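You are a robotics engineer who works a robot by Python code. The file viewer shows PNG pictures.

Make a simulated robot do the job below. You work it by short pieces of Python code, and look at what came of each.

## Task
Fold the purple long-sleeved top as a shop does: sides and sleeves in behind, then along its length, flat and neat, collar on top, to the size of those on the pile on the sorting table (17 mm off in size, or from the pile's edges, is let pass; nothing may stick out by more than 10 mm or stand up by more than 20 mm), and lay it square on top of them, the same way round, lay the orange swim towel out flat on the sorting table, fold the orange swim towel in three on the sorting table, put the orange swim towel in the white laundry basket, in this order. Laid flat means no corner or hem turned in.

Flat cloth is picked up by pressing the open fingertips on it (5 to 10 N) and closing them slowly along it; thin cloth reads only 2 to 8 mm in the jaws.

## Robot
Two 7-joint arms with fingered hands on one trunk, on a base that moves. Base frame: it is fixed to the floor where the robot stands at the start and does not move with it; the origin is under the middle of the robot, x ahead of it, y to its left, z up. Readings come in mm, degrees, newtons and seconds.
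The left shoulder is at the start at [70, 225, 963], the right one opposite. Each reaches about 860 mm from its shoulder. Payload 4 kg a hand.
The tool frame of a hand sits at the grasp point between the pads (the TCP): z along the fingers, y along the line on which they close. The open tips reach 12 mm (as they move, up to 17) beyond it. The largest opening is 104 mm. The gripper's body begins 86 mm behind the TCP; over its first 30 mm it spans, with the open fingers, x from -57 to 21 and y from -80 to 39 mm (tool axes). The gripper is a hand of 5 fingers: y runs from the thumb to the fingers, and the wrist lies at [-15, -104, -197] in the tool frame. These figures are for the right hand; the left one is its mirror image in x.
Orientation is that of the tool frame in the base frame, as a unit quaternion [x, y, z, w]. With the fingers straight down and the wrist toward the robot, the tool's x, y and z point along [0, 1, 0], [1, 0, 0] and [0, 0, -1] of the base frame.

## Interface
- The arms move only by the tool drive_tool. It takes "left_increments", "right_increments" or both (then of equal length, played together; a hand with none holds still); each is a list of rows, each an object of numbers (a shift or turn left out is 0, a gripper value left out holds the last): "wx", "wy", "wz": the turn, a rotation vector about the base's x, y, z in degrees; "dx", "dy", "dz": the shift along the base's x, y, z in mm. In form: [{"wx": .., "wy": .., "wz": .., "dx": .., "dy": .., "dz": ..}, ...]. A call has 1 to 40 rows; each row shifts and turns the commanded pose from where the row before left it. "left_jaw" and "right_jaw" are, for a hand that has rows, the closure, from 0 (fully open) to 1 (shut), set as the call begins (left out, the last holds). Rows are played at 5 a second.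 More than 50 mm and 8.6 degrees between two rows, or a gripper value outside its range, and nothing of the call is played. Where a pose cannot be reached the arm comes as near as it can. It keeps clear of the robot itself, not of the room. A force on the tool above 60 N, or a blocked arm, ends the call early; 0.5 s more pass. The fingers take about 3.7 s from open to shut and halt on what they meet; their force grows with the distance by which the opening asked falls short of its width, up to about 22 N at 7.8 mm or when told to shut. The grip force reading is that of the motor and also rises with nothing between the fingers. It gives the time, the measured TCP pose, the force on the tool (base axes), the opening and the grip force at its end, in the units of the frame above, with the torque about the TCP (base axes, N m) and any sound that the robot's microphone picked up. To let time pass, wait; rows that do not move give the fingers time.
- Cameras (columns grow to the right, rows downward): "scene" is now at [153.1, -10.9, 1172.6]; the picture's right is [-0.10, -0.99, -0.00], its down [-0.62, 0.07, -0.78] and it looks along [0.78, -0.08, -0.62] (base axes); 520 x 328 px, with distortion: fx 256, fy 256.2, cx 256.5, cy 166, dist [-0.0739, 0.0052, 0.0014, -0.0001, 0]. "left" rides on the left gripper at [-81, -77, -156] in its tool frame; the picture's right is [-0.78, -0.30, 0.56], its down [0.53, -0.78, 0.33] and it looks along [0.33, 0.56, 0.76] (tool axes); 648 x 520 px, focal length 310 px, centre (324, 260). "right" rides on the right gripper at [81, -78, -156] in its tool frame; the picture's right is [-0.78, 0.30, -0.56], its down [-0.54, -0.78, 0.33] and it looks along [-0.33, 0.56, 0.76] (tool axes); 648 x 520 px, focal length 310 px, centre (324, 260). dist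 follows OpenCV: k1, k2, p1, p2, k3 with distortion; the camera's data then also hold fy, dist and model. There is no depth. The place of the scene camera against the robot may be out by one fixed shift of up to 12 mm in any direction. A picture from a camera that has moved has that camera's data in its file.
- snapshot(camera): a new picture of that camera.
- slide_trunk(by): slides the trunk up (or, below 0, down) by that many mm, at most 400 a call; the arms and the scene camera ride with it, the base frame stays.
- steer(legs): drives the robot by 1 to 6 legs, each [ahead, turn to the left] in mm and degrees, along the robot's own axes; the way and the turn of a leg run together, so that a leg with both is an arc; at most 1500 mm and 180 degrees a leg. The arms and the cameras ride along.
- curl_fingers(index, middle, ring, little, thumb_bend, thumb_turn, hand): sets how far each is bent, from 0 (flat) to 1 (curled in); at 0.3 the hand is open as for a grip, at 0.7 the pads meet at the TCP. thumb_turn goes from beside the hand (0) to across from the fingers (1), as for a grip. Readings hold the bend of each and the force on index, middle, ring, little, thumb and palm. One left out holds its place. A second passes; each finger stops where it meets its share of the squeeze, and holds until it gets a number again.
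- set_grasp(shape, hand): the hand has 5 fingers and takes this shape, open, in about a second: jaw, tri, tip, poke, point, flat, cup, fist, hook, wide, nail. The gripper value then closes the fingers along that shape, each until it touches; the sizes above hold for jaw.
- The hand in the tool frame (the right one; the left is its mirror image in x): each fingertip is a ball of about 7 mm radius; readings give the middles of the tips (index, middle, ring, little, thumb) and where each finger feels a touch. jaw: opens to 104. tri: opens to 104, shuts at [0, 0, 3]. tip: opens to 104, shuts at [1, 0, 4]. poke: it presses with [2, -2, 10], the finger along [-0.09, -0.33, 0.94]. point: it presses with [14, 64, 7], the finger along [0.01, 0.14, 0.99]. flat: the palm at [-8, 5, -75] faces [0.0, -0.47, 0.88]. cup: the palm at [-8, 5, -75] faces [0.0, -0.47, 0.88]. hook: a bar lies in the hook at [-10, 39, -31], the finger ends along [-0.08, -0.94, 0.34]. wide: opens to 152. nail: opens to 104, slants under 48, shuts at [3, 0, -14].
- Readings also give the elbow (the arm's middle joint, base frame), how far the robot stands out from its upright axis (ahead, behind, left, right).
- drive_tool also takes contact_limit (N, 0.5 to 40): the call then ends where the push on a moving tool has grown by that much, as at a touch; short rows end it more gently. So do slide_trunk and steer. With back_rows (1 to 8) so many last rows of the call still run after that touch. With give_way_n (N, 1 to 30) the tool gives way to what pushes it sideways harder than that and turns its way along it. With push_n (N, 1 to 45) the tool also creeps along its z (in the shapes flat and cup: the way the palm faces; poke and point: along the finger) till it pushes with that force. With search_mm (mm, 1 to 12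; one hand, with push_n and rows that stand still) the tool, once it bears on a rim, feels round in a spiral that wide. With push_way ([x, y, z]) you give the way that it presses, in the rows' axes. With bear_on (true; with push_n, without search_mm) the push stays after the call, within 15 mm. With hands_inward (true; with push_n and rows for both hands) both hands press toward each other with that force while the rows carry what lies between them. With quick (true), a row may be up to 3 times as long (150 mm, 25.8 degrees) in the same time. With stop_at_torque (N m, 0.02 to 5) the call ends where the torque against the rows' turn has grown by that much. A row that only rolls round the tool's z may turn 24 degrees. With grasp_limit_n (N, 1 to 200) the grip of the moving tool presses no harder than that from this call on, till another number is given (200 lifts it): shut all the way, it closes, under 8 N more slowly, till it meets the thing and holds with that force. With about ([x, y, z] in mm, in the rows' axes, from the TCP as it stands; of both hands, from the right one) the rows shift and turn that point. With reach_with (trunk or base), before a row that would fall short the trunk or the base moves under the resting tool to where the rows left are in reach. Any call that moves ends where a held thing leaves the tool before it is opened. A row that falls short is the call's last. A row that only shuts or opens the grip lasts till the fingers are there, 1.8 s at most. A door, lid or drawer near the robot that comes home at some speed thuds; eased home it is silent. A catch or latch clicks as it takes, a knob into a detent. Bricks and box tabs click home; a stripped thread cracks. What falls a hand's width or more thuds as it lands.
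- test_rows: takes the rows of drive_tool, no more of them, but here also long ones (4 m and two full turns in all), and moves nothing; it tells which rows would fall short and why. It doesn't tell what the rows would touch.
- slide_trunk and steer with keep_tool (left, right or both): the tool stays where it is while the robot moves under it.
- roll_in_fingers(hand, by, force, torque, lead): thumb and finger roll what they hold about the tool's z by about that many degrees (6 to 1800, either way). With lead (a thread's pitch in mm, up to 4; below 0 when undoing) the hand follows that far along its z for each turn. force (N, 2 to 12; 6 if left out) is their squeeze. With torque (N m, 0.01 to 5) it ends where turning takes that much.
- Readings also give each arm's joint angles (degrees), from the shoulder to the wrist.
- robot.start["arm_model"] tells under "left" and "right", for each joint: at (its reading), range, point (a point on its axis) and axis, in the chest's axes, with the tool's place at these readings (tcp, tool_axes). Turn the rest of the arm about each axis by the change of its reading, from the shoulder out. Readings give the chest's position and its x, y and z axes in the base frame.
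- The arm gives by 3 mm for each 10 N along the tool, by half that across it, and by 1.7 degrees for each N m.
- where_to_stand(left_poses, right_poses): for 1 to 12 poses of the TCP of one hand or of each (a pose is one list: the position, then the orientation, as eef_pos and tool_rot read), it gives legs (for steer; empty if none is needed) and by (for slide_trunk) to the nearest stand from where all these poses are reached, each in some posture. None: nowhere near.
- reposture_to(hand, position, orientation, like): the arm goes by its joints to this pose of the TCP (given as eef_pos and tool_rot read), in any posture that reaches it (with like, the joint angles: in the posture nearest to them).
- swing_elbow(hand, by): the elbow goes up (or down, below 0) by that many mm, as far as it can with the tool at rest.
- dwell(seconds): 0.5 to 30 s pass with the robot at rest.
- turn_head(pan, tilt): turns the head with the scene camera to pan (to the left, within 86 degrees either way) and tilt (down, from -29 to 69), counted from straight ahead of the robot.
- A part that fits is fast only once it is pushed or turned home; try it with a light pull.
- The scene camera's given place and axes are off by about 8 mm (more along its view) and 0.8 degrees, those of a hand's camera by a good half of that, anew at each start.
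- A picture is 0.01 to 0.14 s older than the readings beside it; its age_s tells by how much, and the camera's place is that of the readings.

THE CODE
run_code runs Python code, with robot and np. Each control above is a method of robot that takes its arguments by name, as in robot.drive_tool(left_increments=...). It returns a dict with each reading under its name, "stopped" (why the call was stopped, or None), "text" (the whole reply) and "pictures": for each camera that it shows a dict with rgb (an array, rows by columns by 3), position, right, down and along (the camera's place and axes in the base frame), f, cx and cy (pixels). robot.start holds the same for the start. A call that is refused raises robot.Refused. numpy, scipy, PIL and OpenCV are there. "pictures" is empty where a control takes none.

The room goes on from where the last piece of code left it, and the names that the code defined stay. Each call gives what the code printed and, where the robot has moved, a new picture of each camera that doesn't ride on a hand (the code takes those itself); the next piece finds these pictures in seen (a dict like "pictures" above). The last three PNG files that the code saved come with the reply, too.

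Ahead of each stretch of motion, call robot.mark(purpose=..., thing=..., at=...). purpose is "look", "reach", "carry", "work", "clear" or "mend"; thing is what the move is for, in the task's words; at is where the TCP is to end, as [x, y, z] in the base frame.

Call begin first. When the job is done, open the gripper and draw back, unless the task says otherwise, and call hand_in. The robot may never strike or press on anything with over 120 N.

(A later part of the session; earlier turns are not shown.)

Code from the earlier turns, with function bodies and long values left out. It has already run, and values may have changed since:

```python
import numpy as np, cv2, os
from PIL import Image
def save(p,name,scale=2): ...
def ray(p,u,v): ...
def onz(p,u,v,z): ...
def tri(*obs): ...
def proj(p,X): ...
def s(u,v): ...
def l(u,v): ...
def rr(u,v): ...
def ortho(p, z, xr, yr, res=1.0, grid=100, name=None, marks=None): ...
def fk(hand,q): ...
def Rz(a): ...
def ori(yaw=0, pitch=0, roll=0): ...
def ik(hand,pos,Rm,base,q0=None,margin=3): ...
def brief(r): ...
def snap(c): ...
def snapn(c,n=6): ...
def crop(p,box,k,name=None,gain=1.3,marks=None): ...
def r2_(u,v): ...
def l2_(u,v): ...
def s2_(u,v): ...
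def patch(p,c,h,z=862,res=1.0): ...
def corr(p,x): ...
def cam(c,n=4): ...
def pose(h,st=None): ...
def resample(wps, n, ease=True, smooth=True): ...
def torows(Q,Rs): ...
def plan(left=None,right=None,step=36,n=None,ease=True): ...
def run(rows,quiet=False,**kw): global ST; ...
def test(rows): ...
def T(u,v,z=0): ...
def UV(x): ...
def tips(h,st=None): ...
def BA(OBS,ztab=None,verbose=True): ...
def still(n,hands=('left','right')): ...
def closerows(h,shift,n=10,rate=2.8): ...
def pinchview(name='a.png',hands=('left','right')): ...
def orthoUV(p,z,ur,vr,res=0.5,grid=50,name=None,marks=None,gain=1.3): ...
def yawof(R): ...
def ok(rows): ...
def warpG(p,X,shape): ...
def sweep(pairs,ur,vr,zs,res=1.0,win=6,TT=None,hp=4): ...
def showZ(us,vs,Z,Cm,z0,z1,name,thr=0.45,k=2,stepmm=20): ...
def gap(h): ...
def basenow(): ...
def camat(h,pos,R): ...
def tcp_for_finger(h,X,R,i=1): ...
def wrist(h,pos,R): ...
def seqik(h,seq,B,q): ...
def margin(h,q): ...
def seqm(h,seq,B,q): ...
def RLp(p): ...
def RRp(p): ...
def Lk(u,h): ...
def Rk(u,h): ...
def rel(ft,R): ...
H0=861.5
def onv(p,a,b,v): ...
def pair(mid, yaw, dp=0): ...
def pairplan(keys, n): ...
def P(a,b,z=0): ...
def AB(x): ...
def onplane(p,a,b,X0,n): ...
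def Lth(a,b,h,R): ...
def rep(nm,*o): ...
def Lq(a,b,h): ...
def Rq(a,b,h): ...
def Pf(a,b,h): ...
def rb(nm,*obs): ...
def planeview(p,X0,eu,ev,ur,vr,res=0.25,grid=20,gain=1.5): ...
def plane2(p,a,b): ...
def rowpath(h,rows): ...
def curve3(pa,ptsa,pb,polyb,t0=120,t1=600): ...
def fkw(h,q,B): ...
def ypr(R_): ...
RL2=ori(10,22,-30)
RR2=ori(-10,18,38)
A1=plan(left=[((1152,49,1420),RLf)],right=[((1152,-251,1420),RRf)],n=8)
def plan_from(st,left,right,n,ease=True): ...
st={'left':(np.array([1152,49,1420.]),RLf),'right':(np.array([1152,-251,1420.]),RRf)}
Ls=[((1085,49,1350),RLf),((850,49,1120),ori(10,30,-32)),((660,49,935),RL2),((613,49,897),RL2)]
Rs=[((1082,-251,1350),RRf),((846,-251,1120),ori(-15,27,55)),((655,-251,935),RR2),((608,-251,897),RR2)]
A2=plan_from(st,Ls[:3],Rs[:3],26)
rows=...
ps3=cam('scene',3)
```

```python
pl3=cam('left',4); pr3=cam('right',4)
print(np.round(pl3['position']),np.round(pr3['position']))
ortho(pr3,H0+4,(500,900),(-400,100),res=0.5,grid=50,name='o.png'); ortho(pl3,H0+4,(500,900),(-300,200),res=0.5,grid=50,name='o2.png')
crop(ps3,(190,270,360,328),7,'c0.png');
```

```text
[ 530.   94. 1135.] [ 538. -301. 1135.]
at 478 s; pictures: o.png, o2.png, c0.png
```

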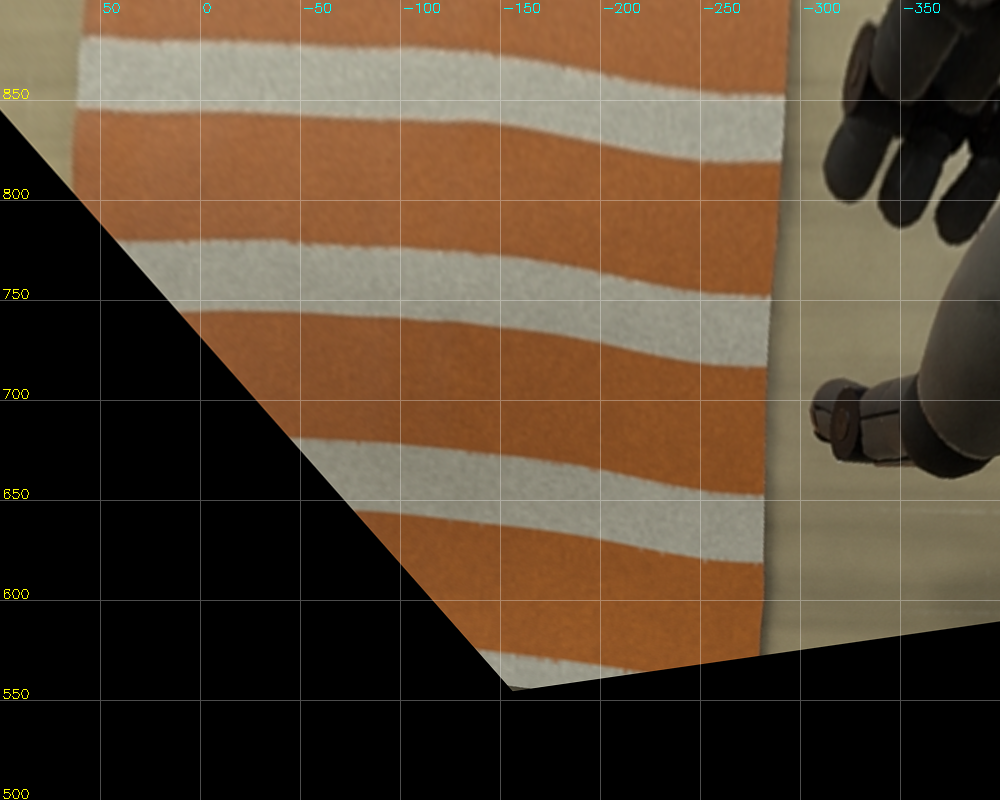

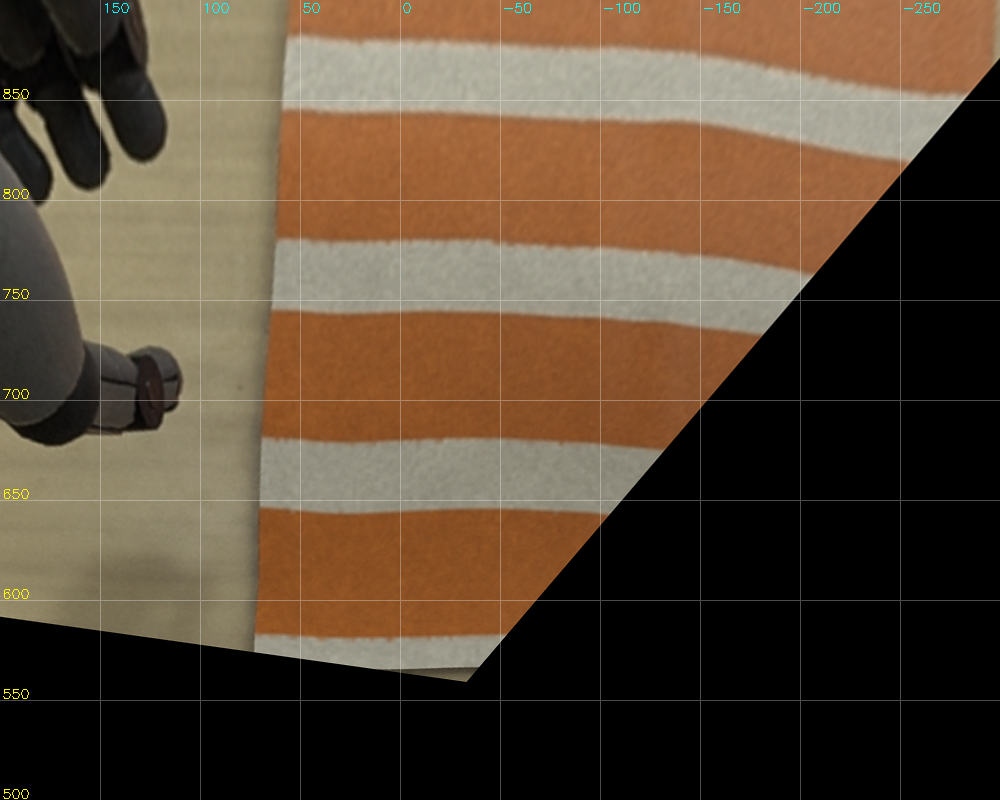

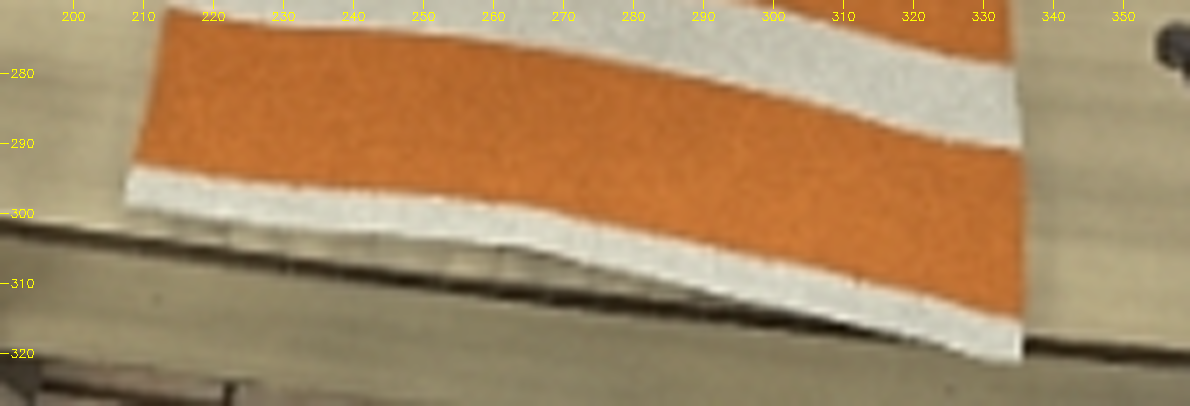

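```python
RP=ori(0,1,0)
rows=plan(right=[((800,-290,965),ori(-3,8,10)),((925,-252,905),RP),((930,-250,882),RP)],step=30)
robot.mark(purpose='reach',thing='orange swim towel',at=[930,-250,875])
if ok(rows):
    run(rows,right_jaw=0.66)
    rows=plan(right=[((930,-250,874.5),RP)],n=2,ease=False); run(rows)
    print(np.round(tips('right'),1))
    robot.mark(purpose='work',thing='orange swim towel',at=[952,-243,874.5])
    rows=plan(right=[((952,-243,874.5),RP)],n=5); run(rows)
    ps3=cam('scene',3); ortho(ps3,H0+4,(500,1240),(-420,220),res=0.8,grid=50,name='o.png');
```

```text
t 481.1 stop None base [277.1, -94.0, -0.2] chest [278.8, -92.6, 1436.5]
  left [661.  115.8 989.6] [0.657, 0.706, -0.026, 0.265] F [ 1.9 -2.8  0. ] w 38.2 gf 0.0 ff [0.1, 0.0, 0.0, 0.0, 0.0, 0.0] q [14, 67, -77, 120, -46, -46, 133]
  right [ 930.8 -249.9  882.5] [0.705, 0.709, 0.005, 0.007] F [-0.2  1.6  3.5] w 36.2 gf 0.0 ff [0.1, 0.0, 0.0, 0.0, 0.0, 0.0] q [41, 16, -59, 50, 17, -39, 46]
t 481.8 stop None base [277.2, -94.0, -0.2] chest [278.5, -92.6, 1436.5]
  left [660.8 115.9 989.7] [0.657, 0.706, -0.026, 0.265] F [ 1.9 -2.8  0. ] w 38.2 gf 0.0 ff [0.0, 0.1, 0.0, 0.1, 0.1, 0.0] q [14, 67, -77, 120, -46, -46, 133]
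  right [ 930.3 -250.4  875.2] [0.706, 0.708, 0.004, 0.008] F [0.9 0.9 4.3] w 36.2 gf 0.1 ff [0.0, 0.0, 0.1, 0.0, 0.0, 0.1] q [41, 15, -59, 48, 16, -37, 46]
[[ 955.4 -244.9  872. ]
 [ 955.5 -261.5  871.8]
 [ 954.8 -277.6  875.9]
 [ 958.2 -293.6  887.9]
 [ 904.1 -250.6  871.7]]
t 483.3 stop None base [277.1, -94.0, -0.2] chest [277.8, -92.8, 1436.4]
  left [660.3 115.7 989.9] [0.657, 0.706, -0.026, 0.265] F [ 1.9 -2.8  0.1] w 38.2 gf 0.0 ff [0.0, 0.0, 0.0, 0.1, 0.1, 0.1] q [14, 67, -77, 120, -46, -46, 133]
  right [ 951.2 -242.3  875.4] [0.709, 0.705, 0.007, 0.004] F [0.7 0.  3.7] w 32.4 gf 0.1 ff [0.1, 0.0, 0.0, 0.0, 0.1, 0.1] q [44, 10, -59, 37, 19, -34, 42]
at 483 s; pictures: scene, o.png
```

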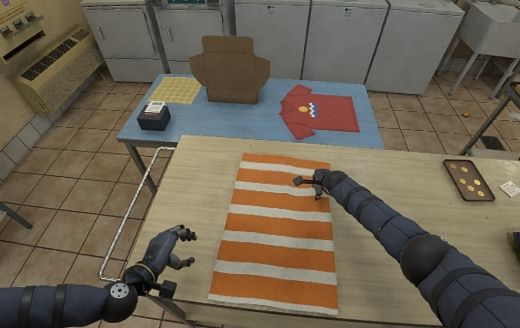

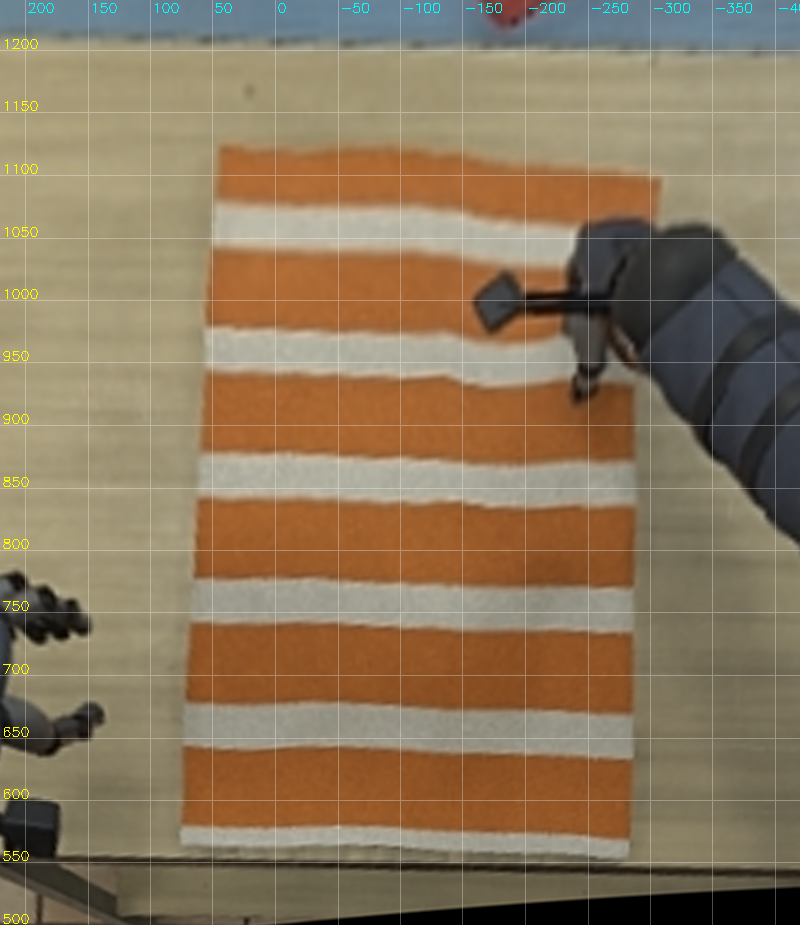

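```python
pr3=cam('right',4); save(pr3,'r.png',2); pl3=cam('left',4); crop(pl3,(324,60,648,400),3,'l.png')
```

```text
at 483 s; pictures: r.png, l.png
```

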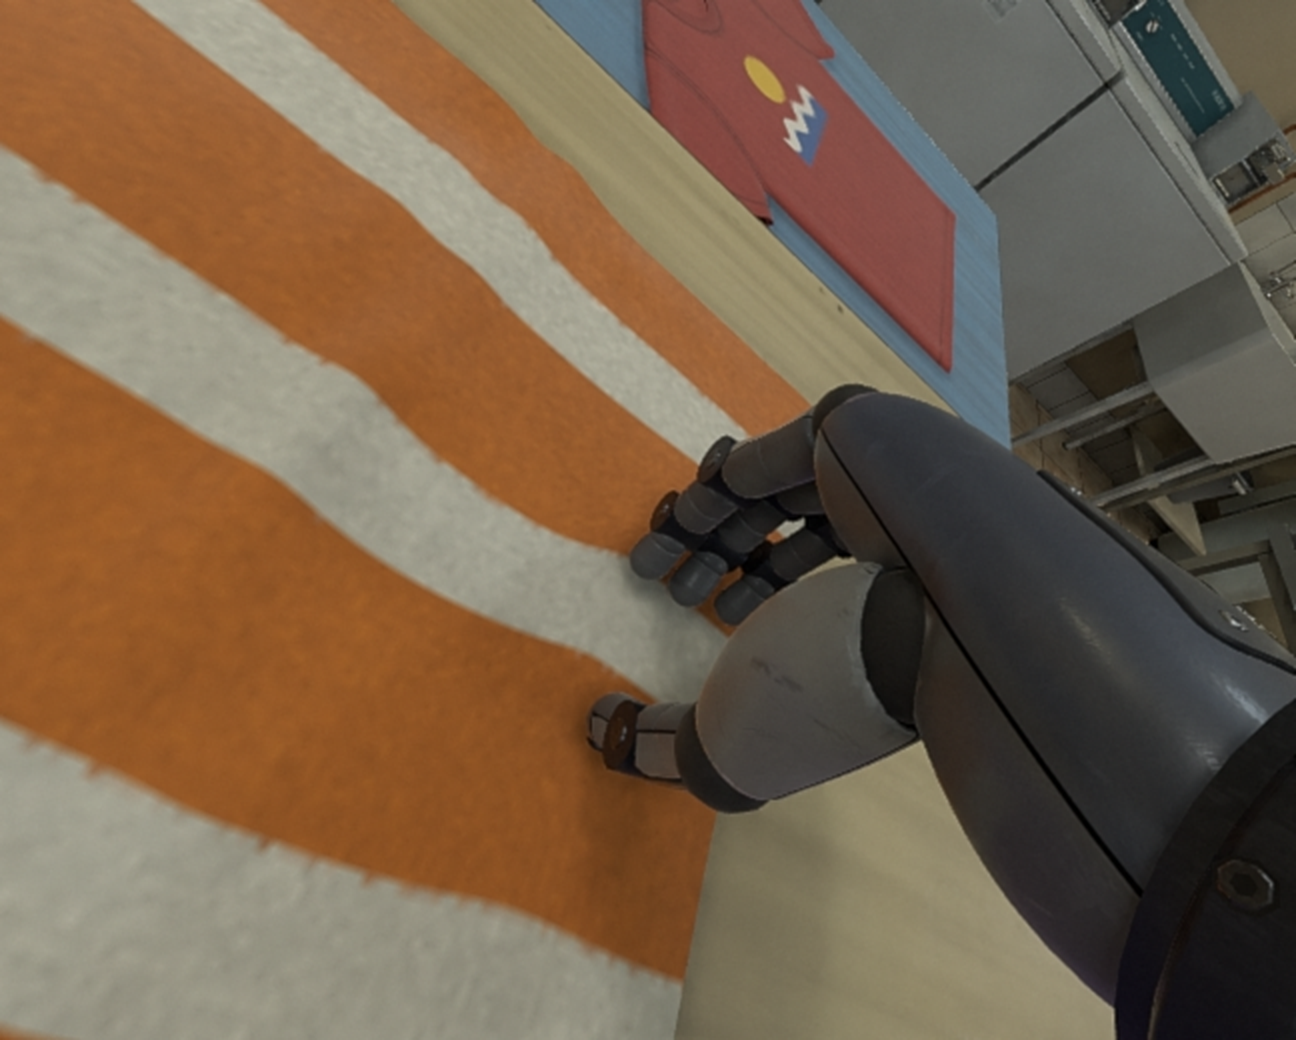

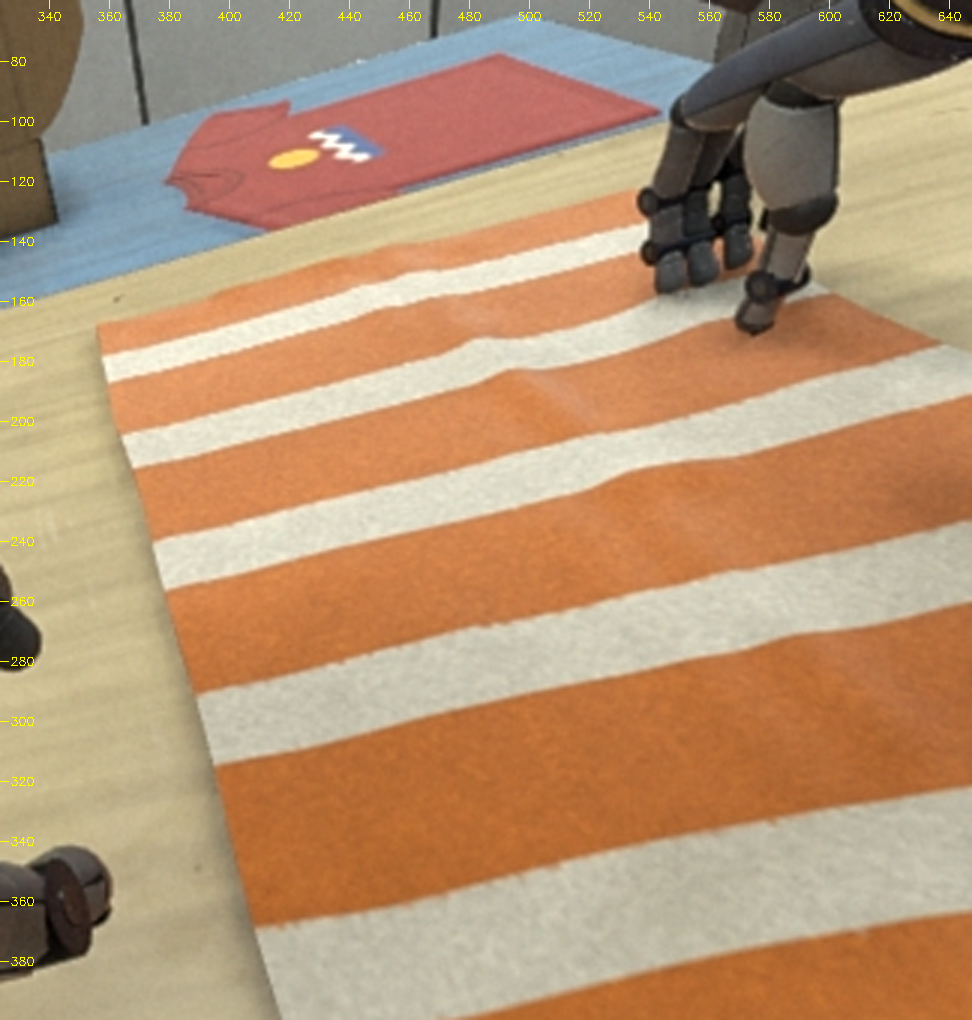

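```python
robot.mark(purpose='work',thing='orange swim towel',at=[951,-252,875])
run(plan(right=[((951,-252,875.3),RP)],n=3),quiet=True)
RLp=ori(-1.5,1,0); RRp=ori(-1.5,1,0)
robot.mark(purpose='clear',thing='orange swim towel',at=[600,-256,980])
rows=plan(right=[((948,-252,905),RP),((850,-254,975),RP),((610,-256,980),RRp)],left=[((630,75,990),ori(3,8,-10)),((615,46,980),RLp)],n=14)
if ok(rows): run(rows,left_jaw=0.66)
ST=robot.dwell(seconds=2.0)
ps3=cam('scene',3); pl3=cam('left',4); pr3=cam('right',4)
ortho(ps3,H0+4,(500,1240),(-420,220),res=0.8,grid=50,name='o.png'); save(pl3,'l.png',2); save(pr3,'r.png',2)
```

```text
t 487.7 stop None base [277.2, -94.0, -0.2] chest [278.5, -93.2, 1435.6]
  left [614.9  45.5 979.9] [0.714, 0.7, 0.007, 0.004] F [ 1.3 -2.7  1.4] w 36.0 gf 0.1 ff [0.0, 0.1, 0.0, 0.1, 0.0, 0.0] q [27, 48, -85, 129, -7, -80, 87]
  right [ 609.4 -257.3  979. ] [0.717, 0.697, 0.006, 0.01] F [2.7 0.4 1.6] w 37.2 gf 0.0 ff [0.0, 0.0, 0.1, 0.0, 0.0, 0.0] q [7, 49, -64, 130, -11, -77, 77]
at 490 s; pictures: scene, o.png, l.png, r.png
```

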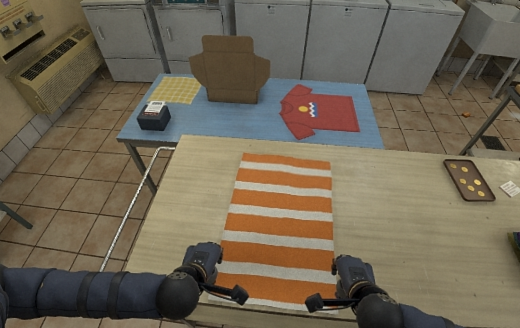

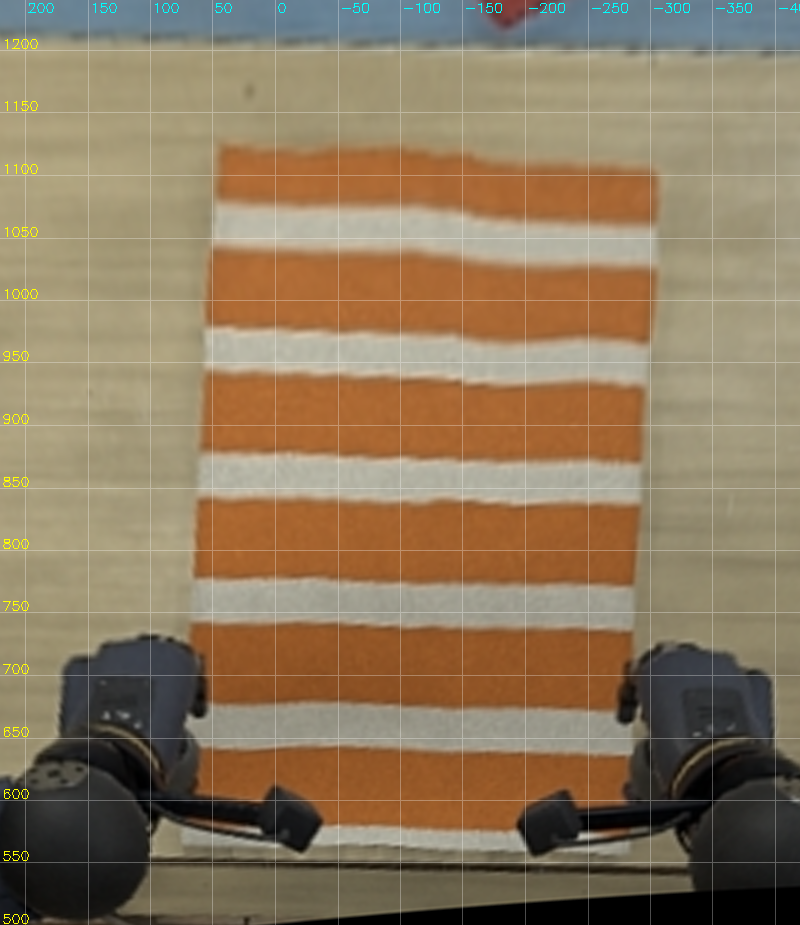

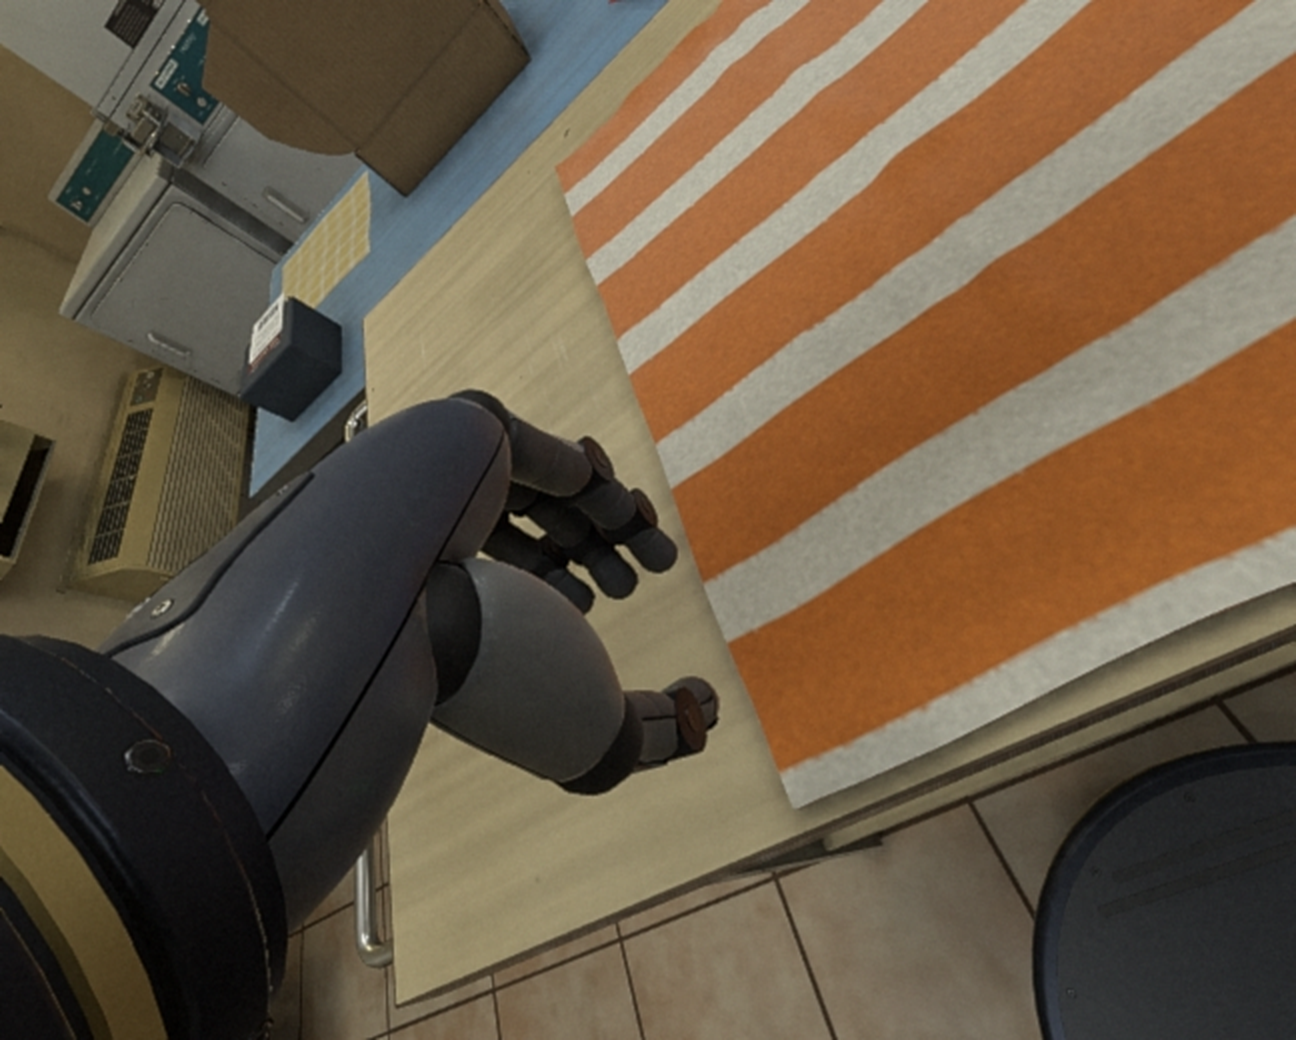

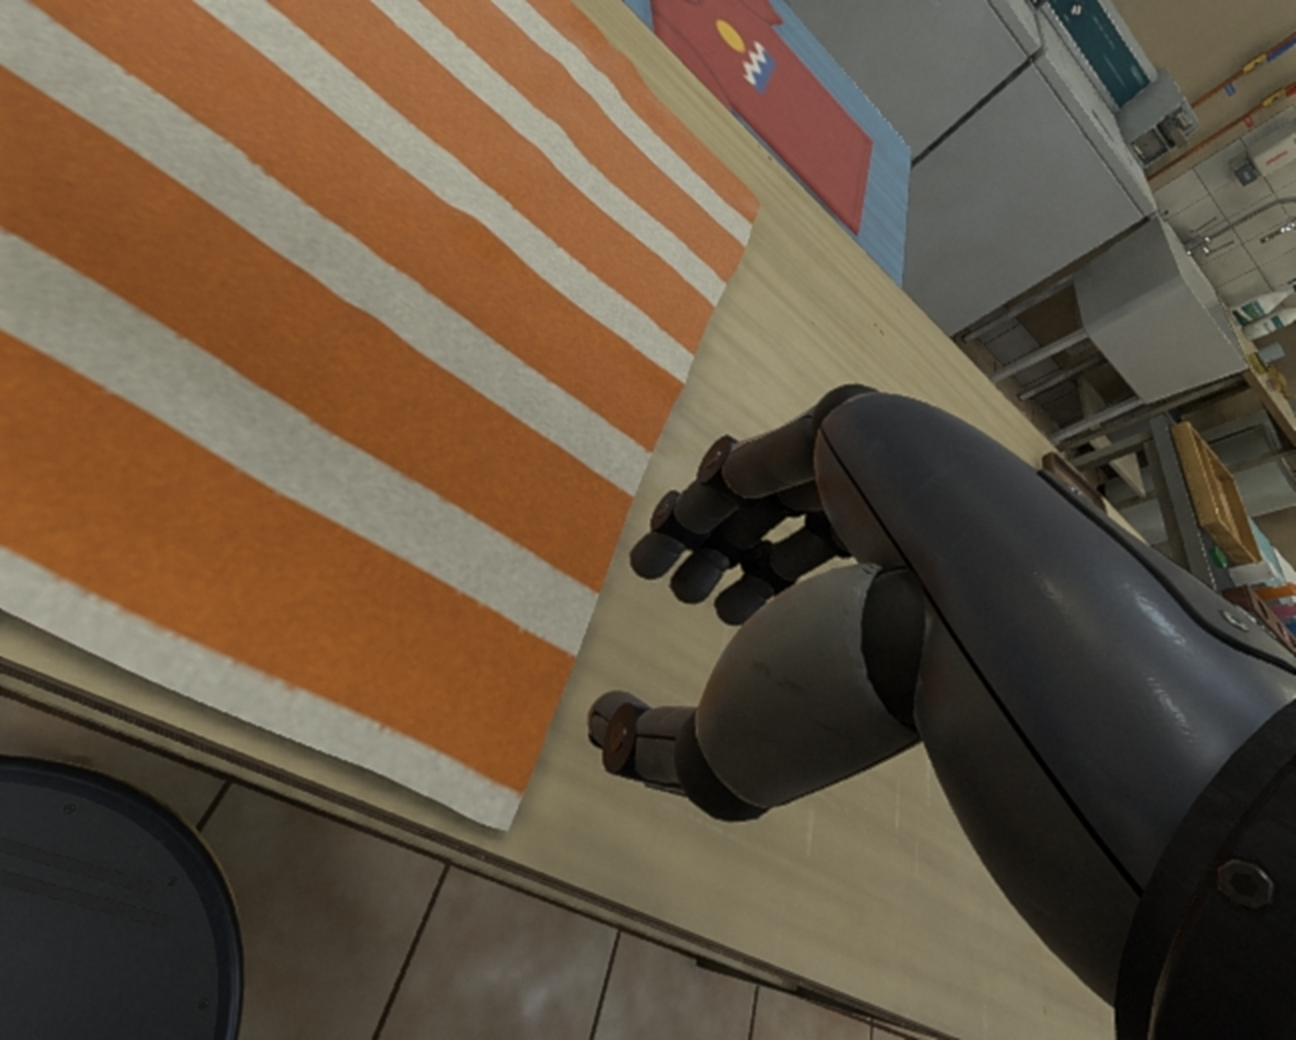

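```python
zt=H0+5
NL=onz(pl3,396.5,404,zt); NR=onz(pr3,253.5,415,zt); FL_=onz(pl3,278,85,zt); FR_=onz(pr3,380,103,zt)
print(np.round([NL,NR,FL_,FR_],1))
rb('FL',(pl3,278,85),(ps3,243.5,152.5)); rb('FR',(pr3,380,103),(ps3,330.5,162.5))
print('len',np.linalg.norm(FL_-NL),np.linalg.norm(FR_-NR),'wid',np.linalg.norm(NL-NR),np.linalg.norm(FL_-FR_))
print('edge',np.round(onz(pl3,410,413,H0)),np.round(onz(pr3,250,426,H0)))
a=ortho(pl3,zt,(530,1150),(-110,100),res=0.7,grid=50,name='o.png'); b=ortho(pr3,zt,(530,1150),(-330,-110),res=0.7,grid=50,name='o2.png')
Image.fromarray(np.hstack([np.array(Image.open('o.png')),np.array(Image.open('o2.png'))])).save('o.png'); os.remove('o2.png')
```

```text
[[ 567.6   71.8  866.5]
 [ 560.4 -283.   866.5]
 [1124.3   41.2  866.5]
 [1102.2 -308.7  866.5]]
FL [1120.   41.  869.] [0.3, 0.1]
FR [1094. -307.  870.] [0.4, 0.2]
len 557.4713791735458 542.442018545056 wid 354.8409385679522 350.54550893934726
edge [558.  66. 862.] [ 553. -285.  862.]
at 490 s; pictures: o.png
```

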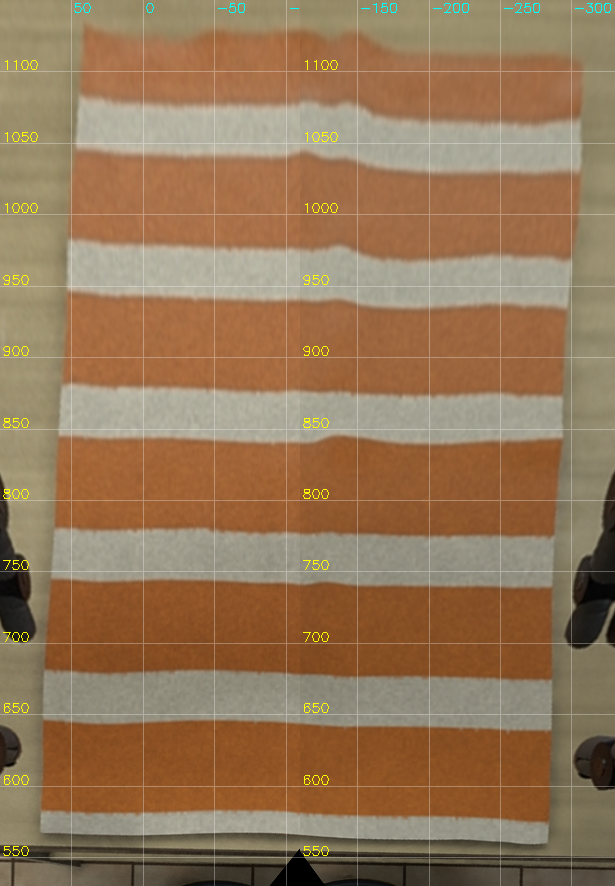

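```python
print(np.round(np.array(ST['left_fingertips'])[[0,1,4]],1),np.round(np.array(ST['right_fingertips'])[[0,1,4]],1))
pL=np.array([602.5,48.,881]); pR=np.array([595.5,-261.,881])
rows=plan(left=[(pL+[0,0,25],RLp),(pL,RLp)],right=[(pR+[0,0,25],RRp),(pR,RRp)],n=6)
robot.mark(purpose='reach',thing='orange swim towel',at=[602,48,873])
if ok(rows):
    run(rows,quiet=True)
    dn=[dict(dz=-3),dict(dz=-3)]+[dict(dx=0)]*4
    run({'left_increments':dn,'right_increments':dn},push_n=8)
    print(np.round(tips('left')),np.round(tips('right')))
    ims=[crop(cam('left'),(270,240,420,410),5,gain=1.5),crop(cam('right'),(230,240,380,410),5,gain=1.5)]; Image.fromarray(np.hstack(ims)).save('a.png')
```

```text
[[ -6.   25.1   3.5]
 [ 10.1  24.7   4.2]
 [  0.4 -26.5   3.8]] [[  5.4  25.1   3.6]
 [-10.6  24.2   3. ]
 [  0.  -25.9   3.4]]
t 492.9 stop None base [277.1, -94.0, -0.2] chest [277.6, -92.7, 1436.6]
  left [603.1  47.9 874.5] [0.716, 0.698, 0.007, 0.009] F [-1.4 -0.8  8.8] w 34.2 gf 0.2 ff [0.0, 0.0, 0.0, 0.0, 0.0, 0.1] q [20, 43, -88, 110, -18, -66, 95]
  right [ 595.4 -260.1  873.7] [0.717, 0.696, 0.009, 0.007] F [2.  0.6 7.9] w 31.8 gf 0.8 ff [0.0, 0.0, 0.0, 0.0, 0.1, 0.1] q [2, 44, -66, 111, -22, -61, 84]
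[[628.  41. 872.]
 [628.  59. 871.]
 [629.  74. 875.]
 [631.  89. 888.]
 [577.  49. 870.]] [[ 617. -254.  870.]
 [ 618. -271.  871.]
 [ 612. -288.  874.]
 [ 614. -304.  886.]
 [ 575. -259.  871.]]
at 493 s; pictures: scene, a.png
```

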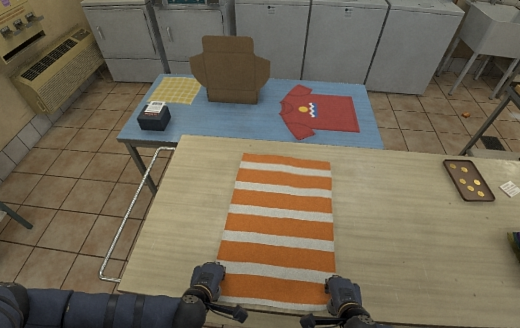

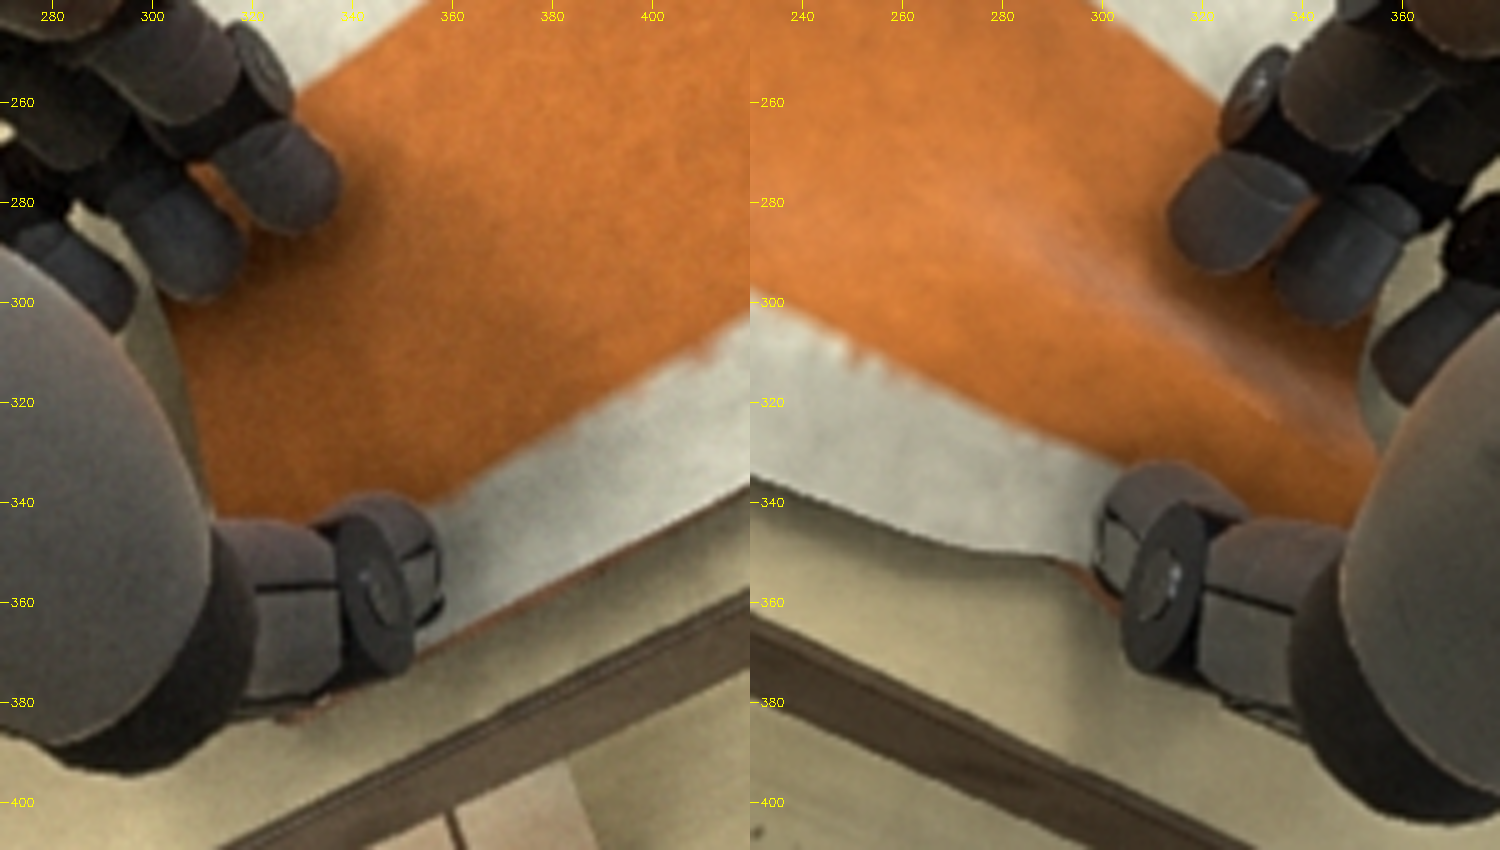

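```python
robot.mark(purpose='work',thing='orange swim towel',at=[618,48,874])
run({'left_increments':closerows('left',16),'right_increments':closerows('right',14)},left_jaw=1.0,right_jaw=1.0,push_n=8)
print(gap('left'),gap('right'))
ims=[crop(cam('left'),(270,240,420,410),5,gain=1.5),crop(cam('right'),(230,240,380,410),5,gain=1.5)]; Image.fromarray(np.hstack(ims)).save('a.png')
```

```text
t 495.4 stop None base [277.1, -94.0, -0.2] chest [276.9, -92.9, 1436.6]
  left [617.6  47.  874.5] [0.717, 0.697, 0.007, 0.008] F [ 0.2 -0.8  8.9] w 0.0 gf 21.4 ff [0.0, 0.0, 0.0, 0.0, 0.1, 0.0] q [21, 43, -87, 108, -16, -65, 93]
  right [ 608.4 -260.4  873.7] [0.717, 0.696, 0.009, 0.007] F [-0.9  1.1  7.2] w 9.6 gf 21.8 ff [0.1, 0.1, 0.0, 0.1, 0.0, 0.0] q [3, 43, -66, 110, -20, -61, 83]
15.4 17.5
at 495 s; pictures: scene, a.png
```

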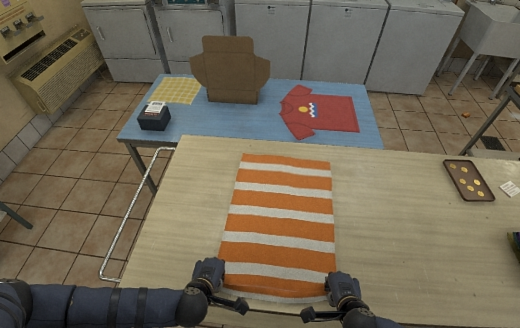

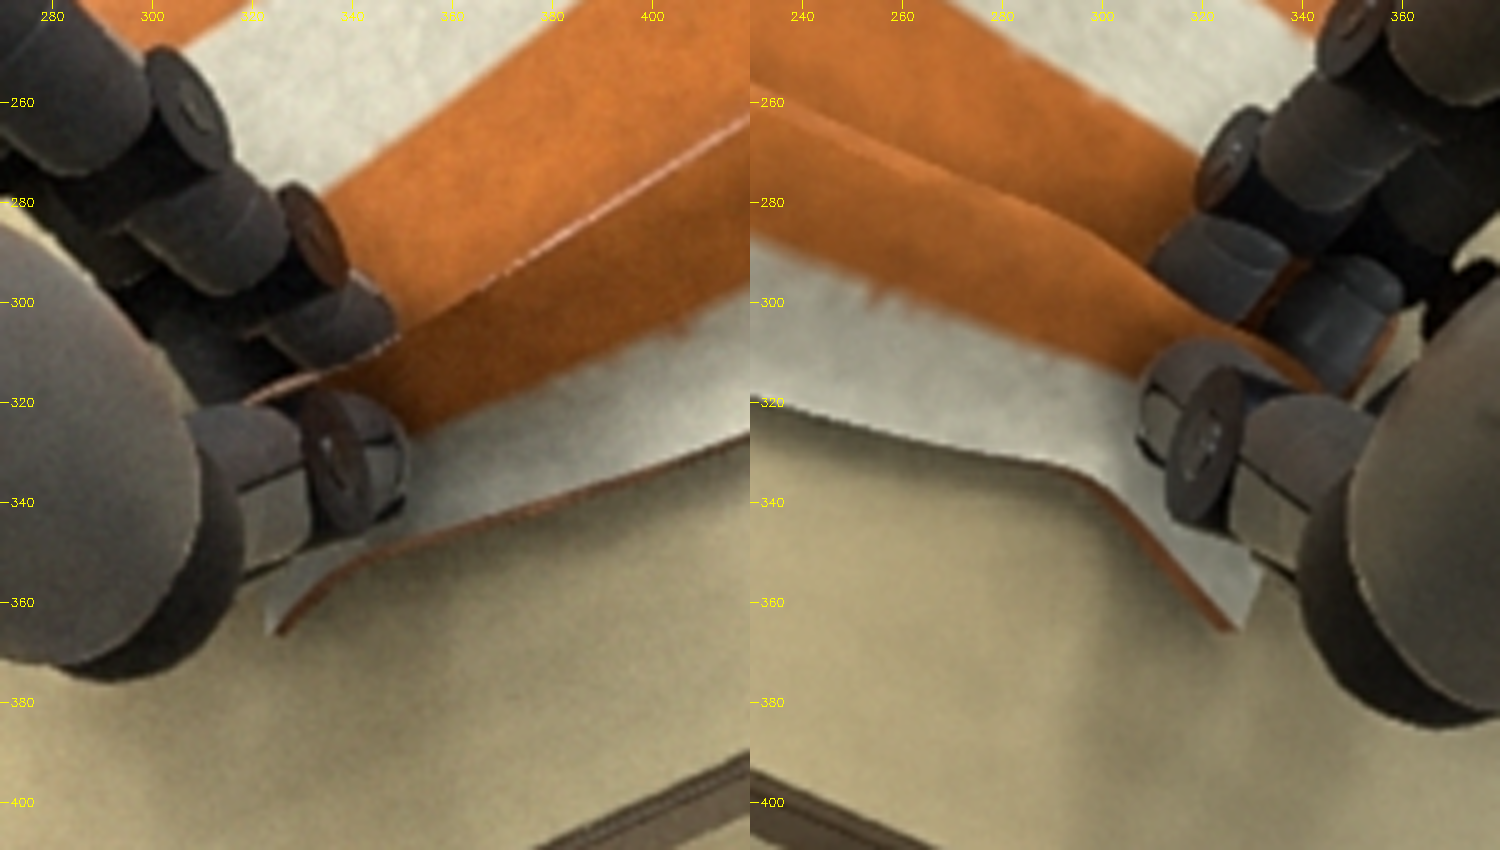

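```python
def foldpath(p0_,pts,ax=-2.9,yaw=-1.5,roll=0):
    e=np.array([np.cos(np.radians(ax)),np.sin(np.radians(ax)),0]); return [(np.array([p0_[0],p0_[1],0])+d*e+[0,0,z_],ori(yaw,pi_,roll)) for d,z_,pi_ in pts]
pts=[(14,905,3),(60,950,3),(122,970,-4),(182,950,-14),(222,908,-20)]
Lw=foldpath(pose('left')[0],pts); Rw=foldpath(pose('right')[0]+[3,0,0],pts)
rows=plan(left=Lw,right=Rw,n=16)
robot.mark(purpose='work',thing='orange swim towel',at=[float(v) for v in np.round(Lw[-1][0])])
if ok(rows):
    run(rows); print(gap('left'),gap('right'))
    ps3=cam('scene',3); pl3=cam('left',3); pr3=cam('right',3)
    ortho(ps3,H0+12,(640,1160),(-380,160),res=0.6,grid=50,name='o.png')
    ims=[crop(pl3,(250,200,648,520),2,gain=1.3),crop(pr3,(0,200,398,520),2,gain=1.3)]; Image.fromarray(np.hstack(ims)).save('a.png')
```

```text
t 499.3 stop None base [277.1, -94.0, -0.2] chest [278.4, -93.1, 1437.1]
  left [840.1  35.7 905.7] [0.706, 0.686, -0.123, -0.125] F [ 1.7 -0.9 -0.5] w 0.0 gf 22.1 ff [0.0, 0.0, 0.1, 0.0, 0.0, 0.0] q [49, 23, -77, 65, 44, -59, 47]
  right [ 833.2 -273.1  905.6] [0.703, 0.69, -0.121, -0.125] F [1.1 2.  2.6] w 5.6 gf 21.7 ff [0.1, 0.0, 0.1, 0.0, 0.1, 0.1] q [39, 26, -58, 69, 36, -64, 39]
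15.4 15.0
at 499 s; pictures: scene, o.png, a.png
```

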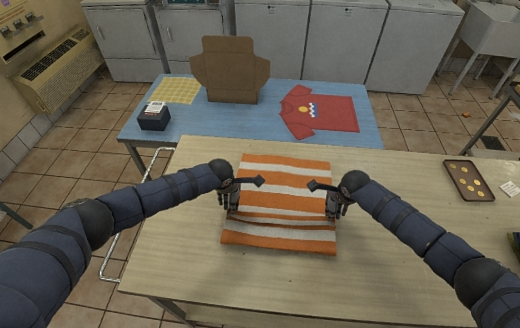

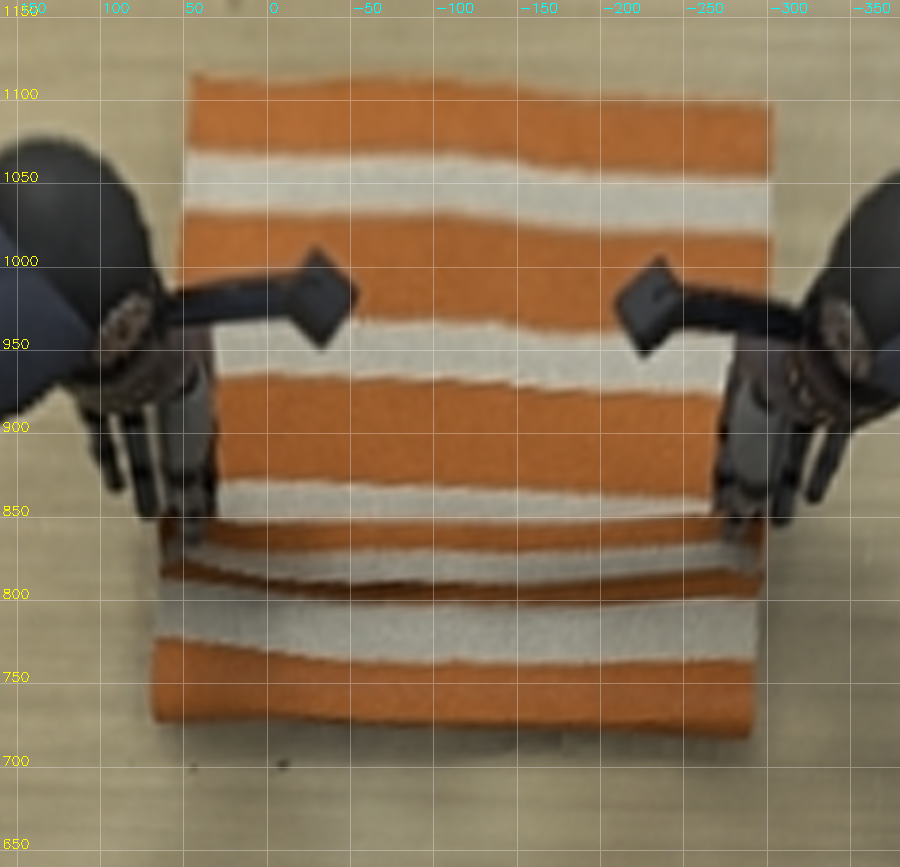

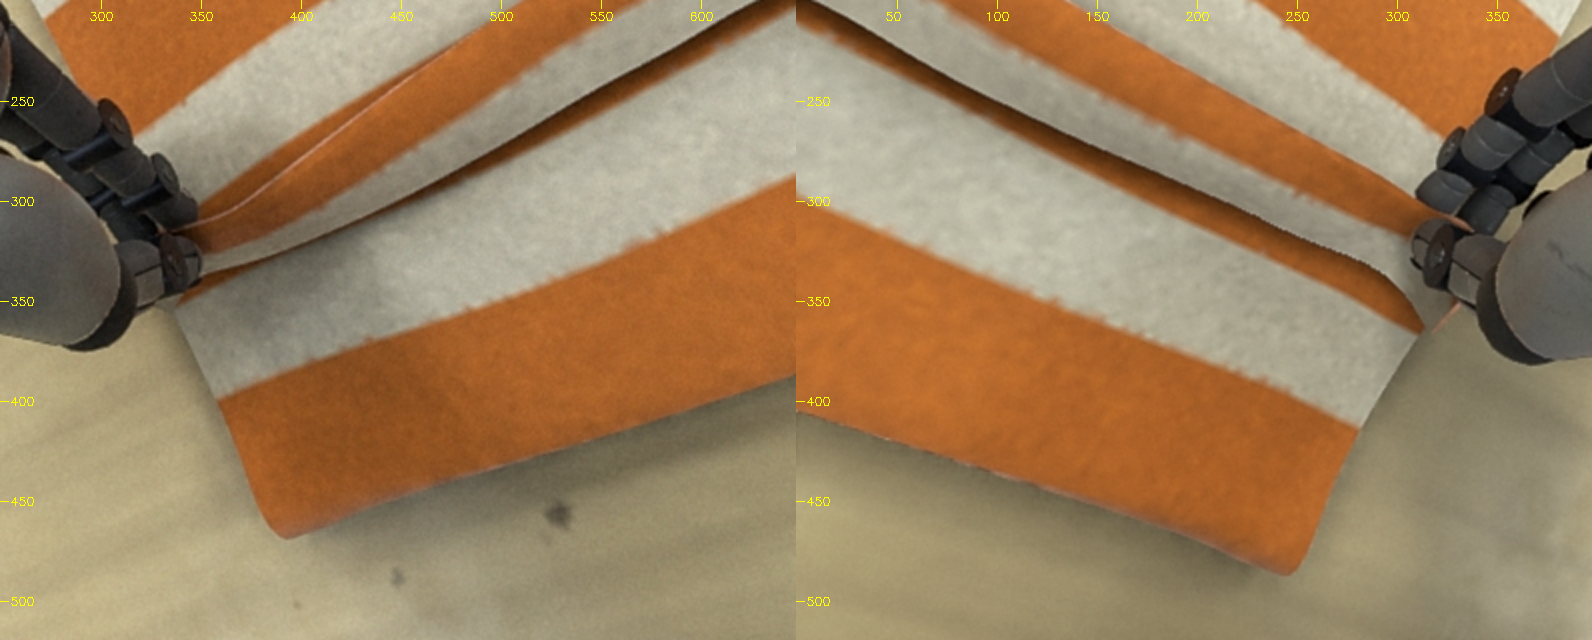

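```python
print(np.round(pl3['position']))
for z_ in (18,28):
    print(z_,'L w1 near',np.round(onz(pl3,358,399,H0+z_)),'mid',np.round(onz(pl3,640,290,H0+z_)),np.round(onz(pr3,5,303,H0+z_)),'R',np.round(onz(pr3,282,413,H0+z_)))
    print('  loop',np.round(onz(pl3,393,468,H0+z_-6)),np.round(onz(pl3,640,389,H0+z_-6)),np.round(onz(pr3,248,487,H0+z_-6)))
print('base w3 far edge',np.round(onz(pl3,400,225,H0+5)),np.round(onz(pr3,290,238,H0+5)))
ortho(pl3,H0+5,(690,1150),(-200,100),res=0.6,grid=50,name='o.png');
```

```text
[ 817.  -43. 1085.]
18 L w1 near [783.  61. 880.] mid [ 769. -104.  880.] [ 767. -135.  880.] R [ 770. -290.  880.]
  loop [734.  65. 874.] [726. -78. 874.] [ 722. -294.  874.]
28 L w1 near [784.  55. 890.] mid [ 771. -101.  890.] [ 770. -138.  890.] R [ 772. -285.  890.]
  loop [738.  60. 884.] [731. -76. 884.] [ 727. -289.  884.]
base w3 far edge [869. -26. 866.] [ 874. -241.  866.]
at 499 s; pictures: o.png
```

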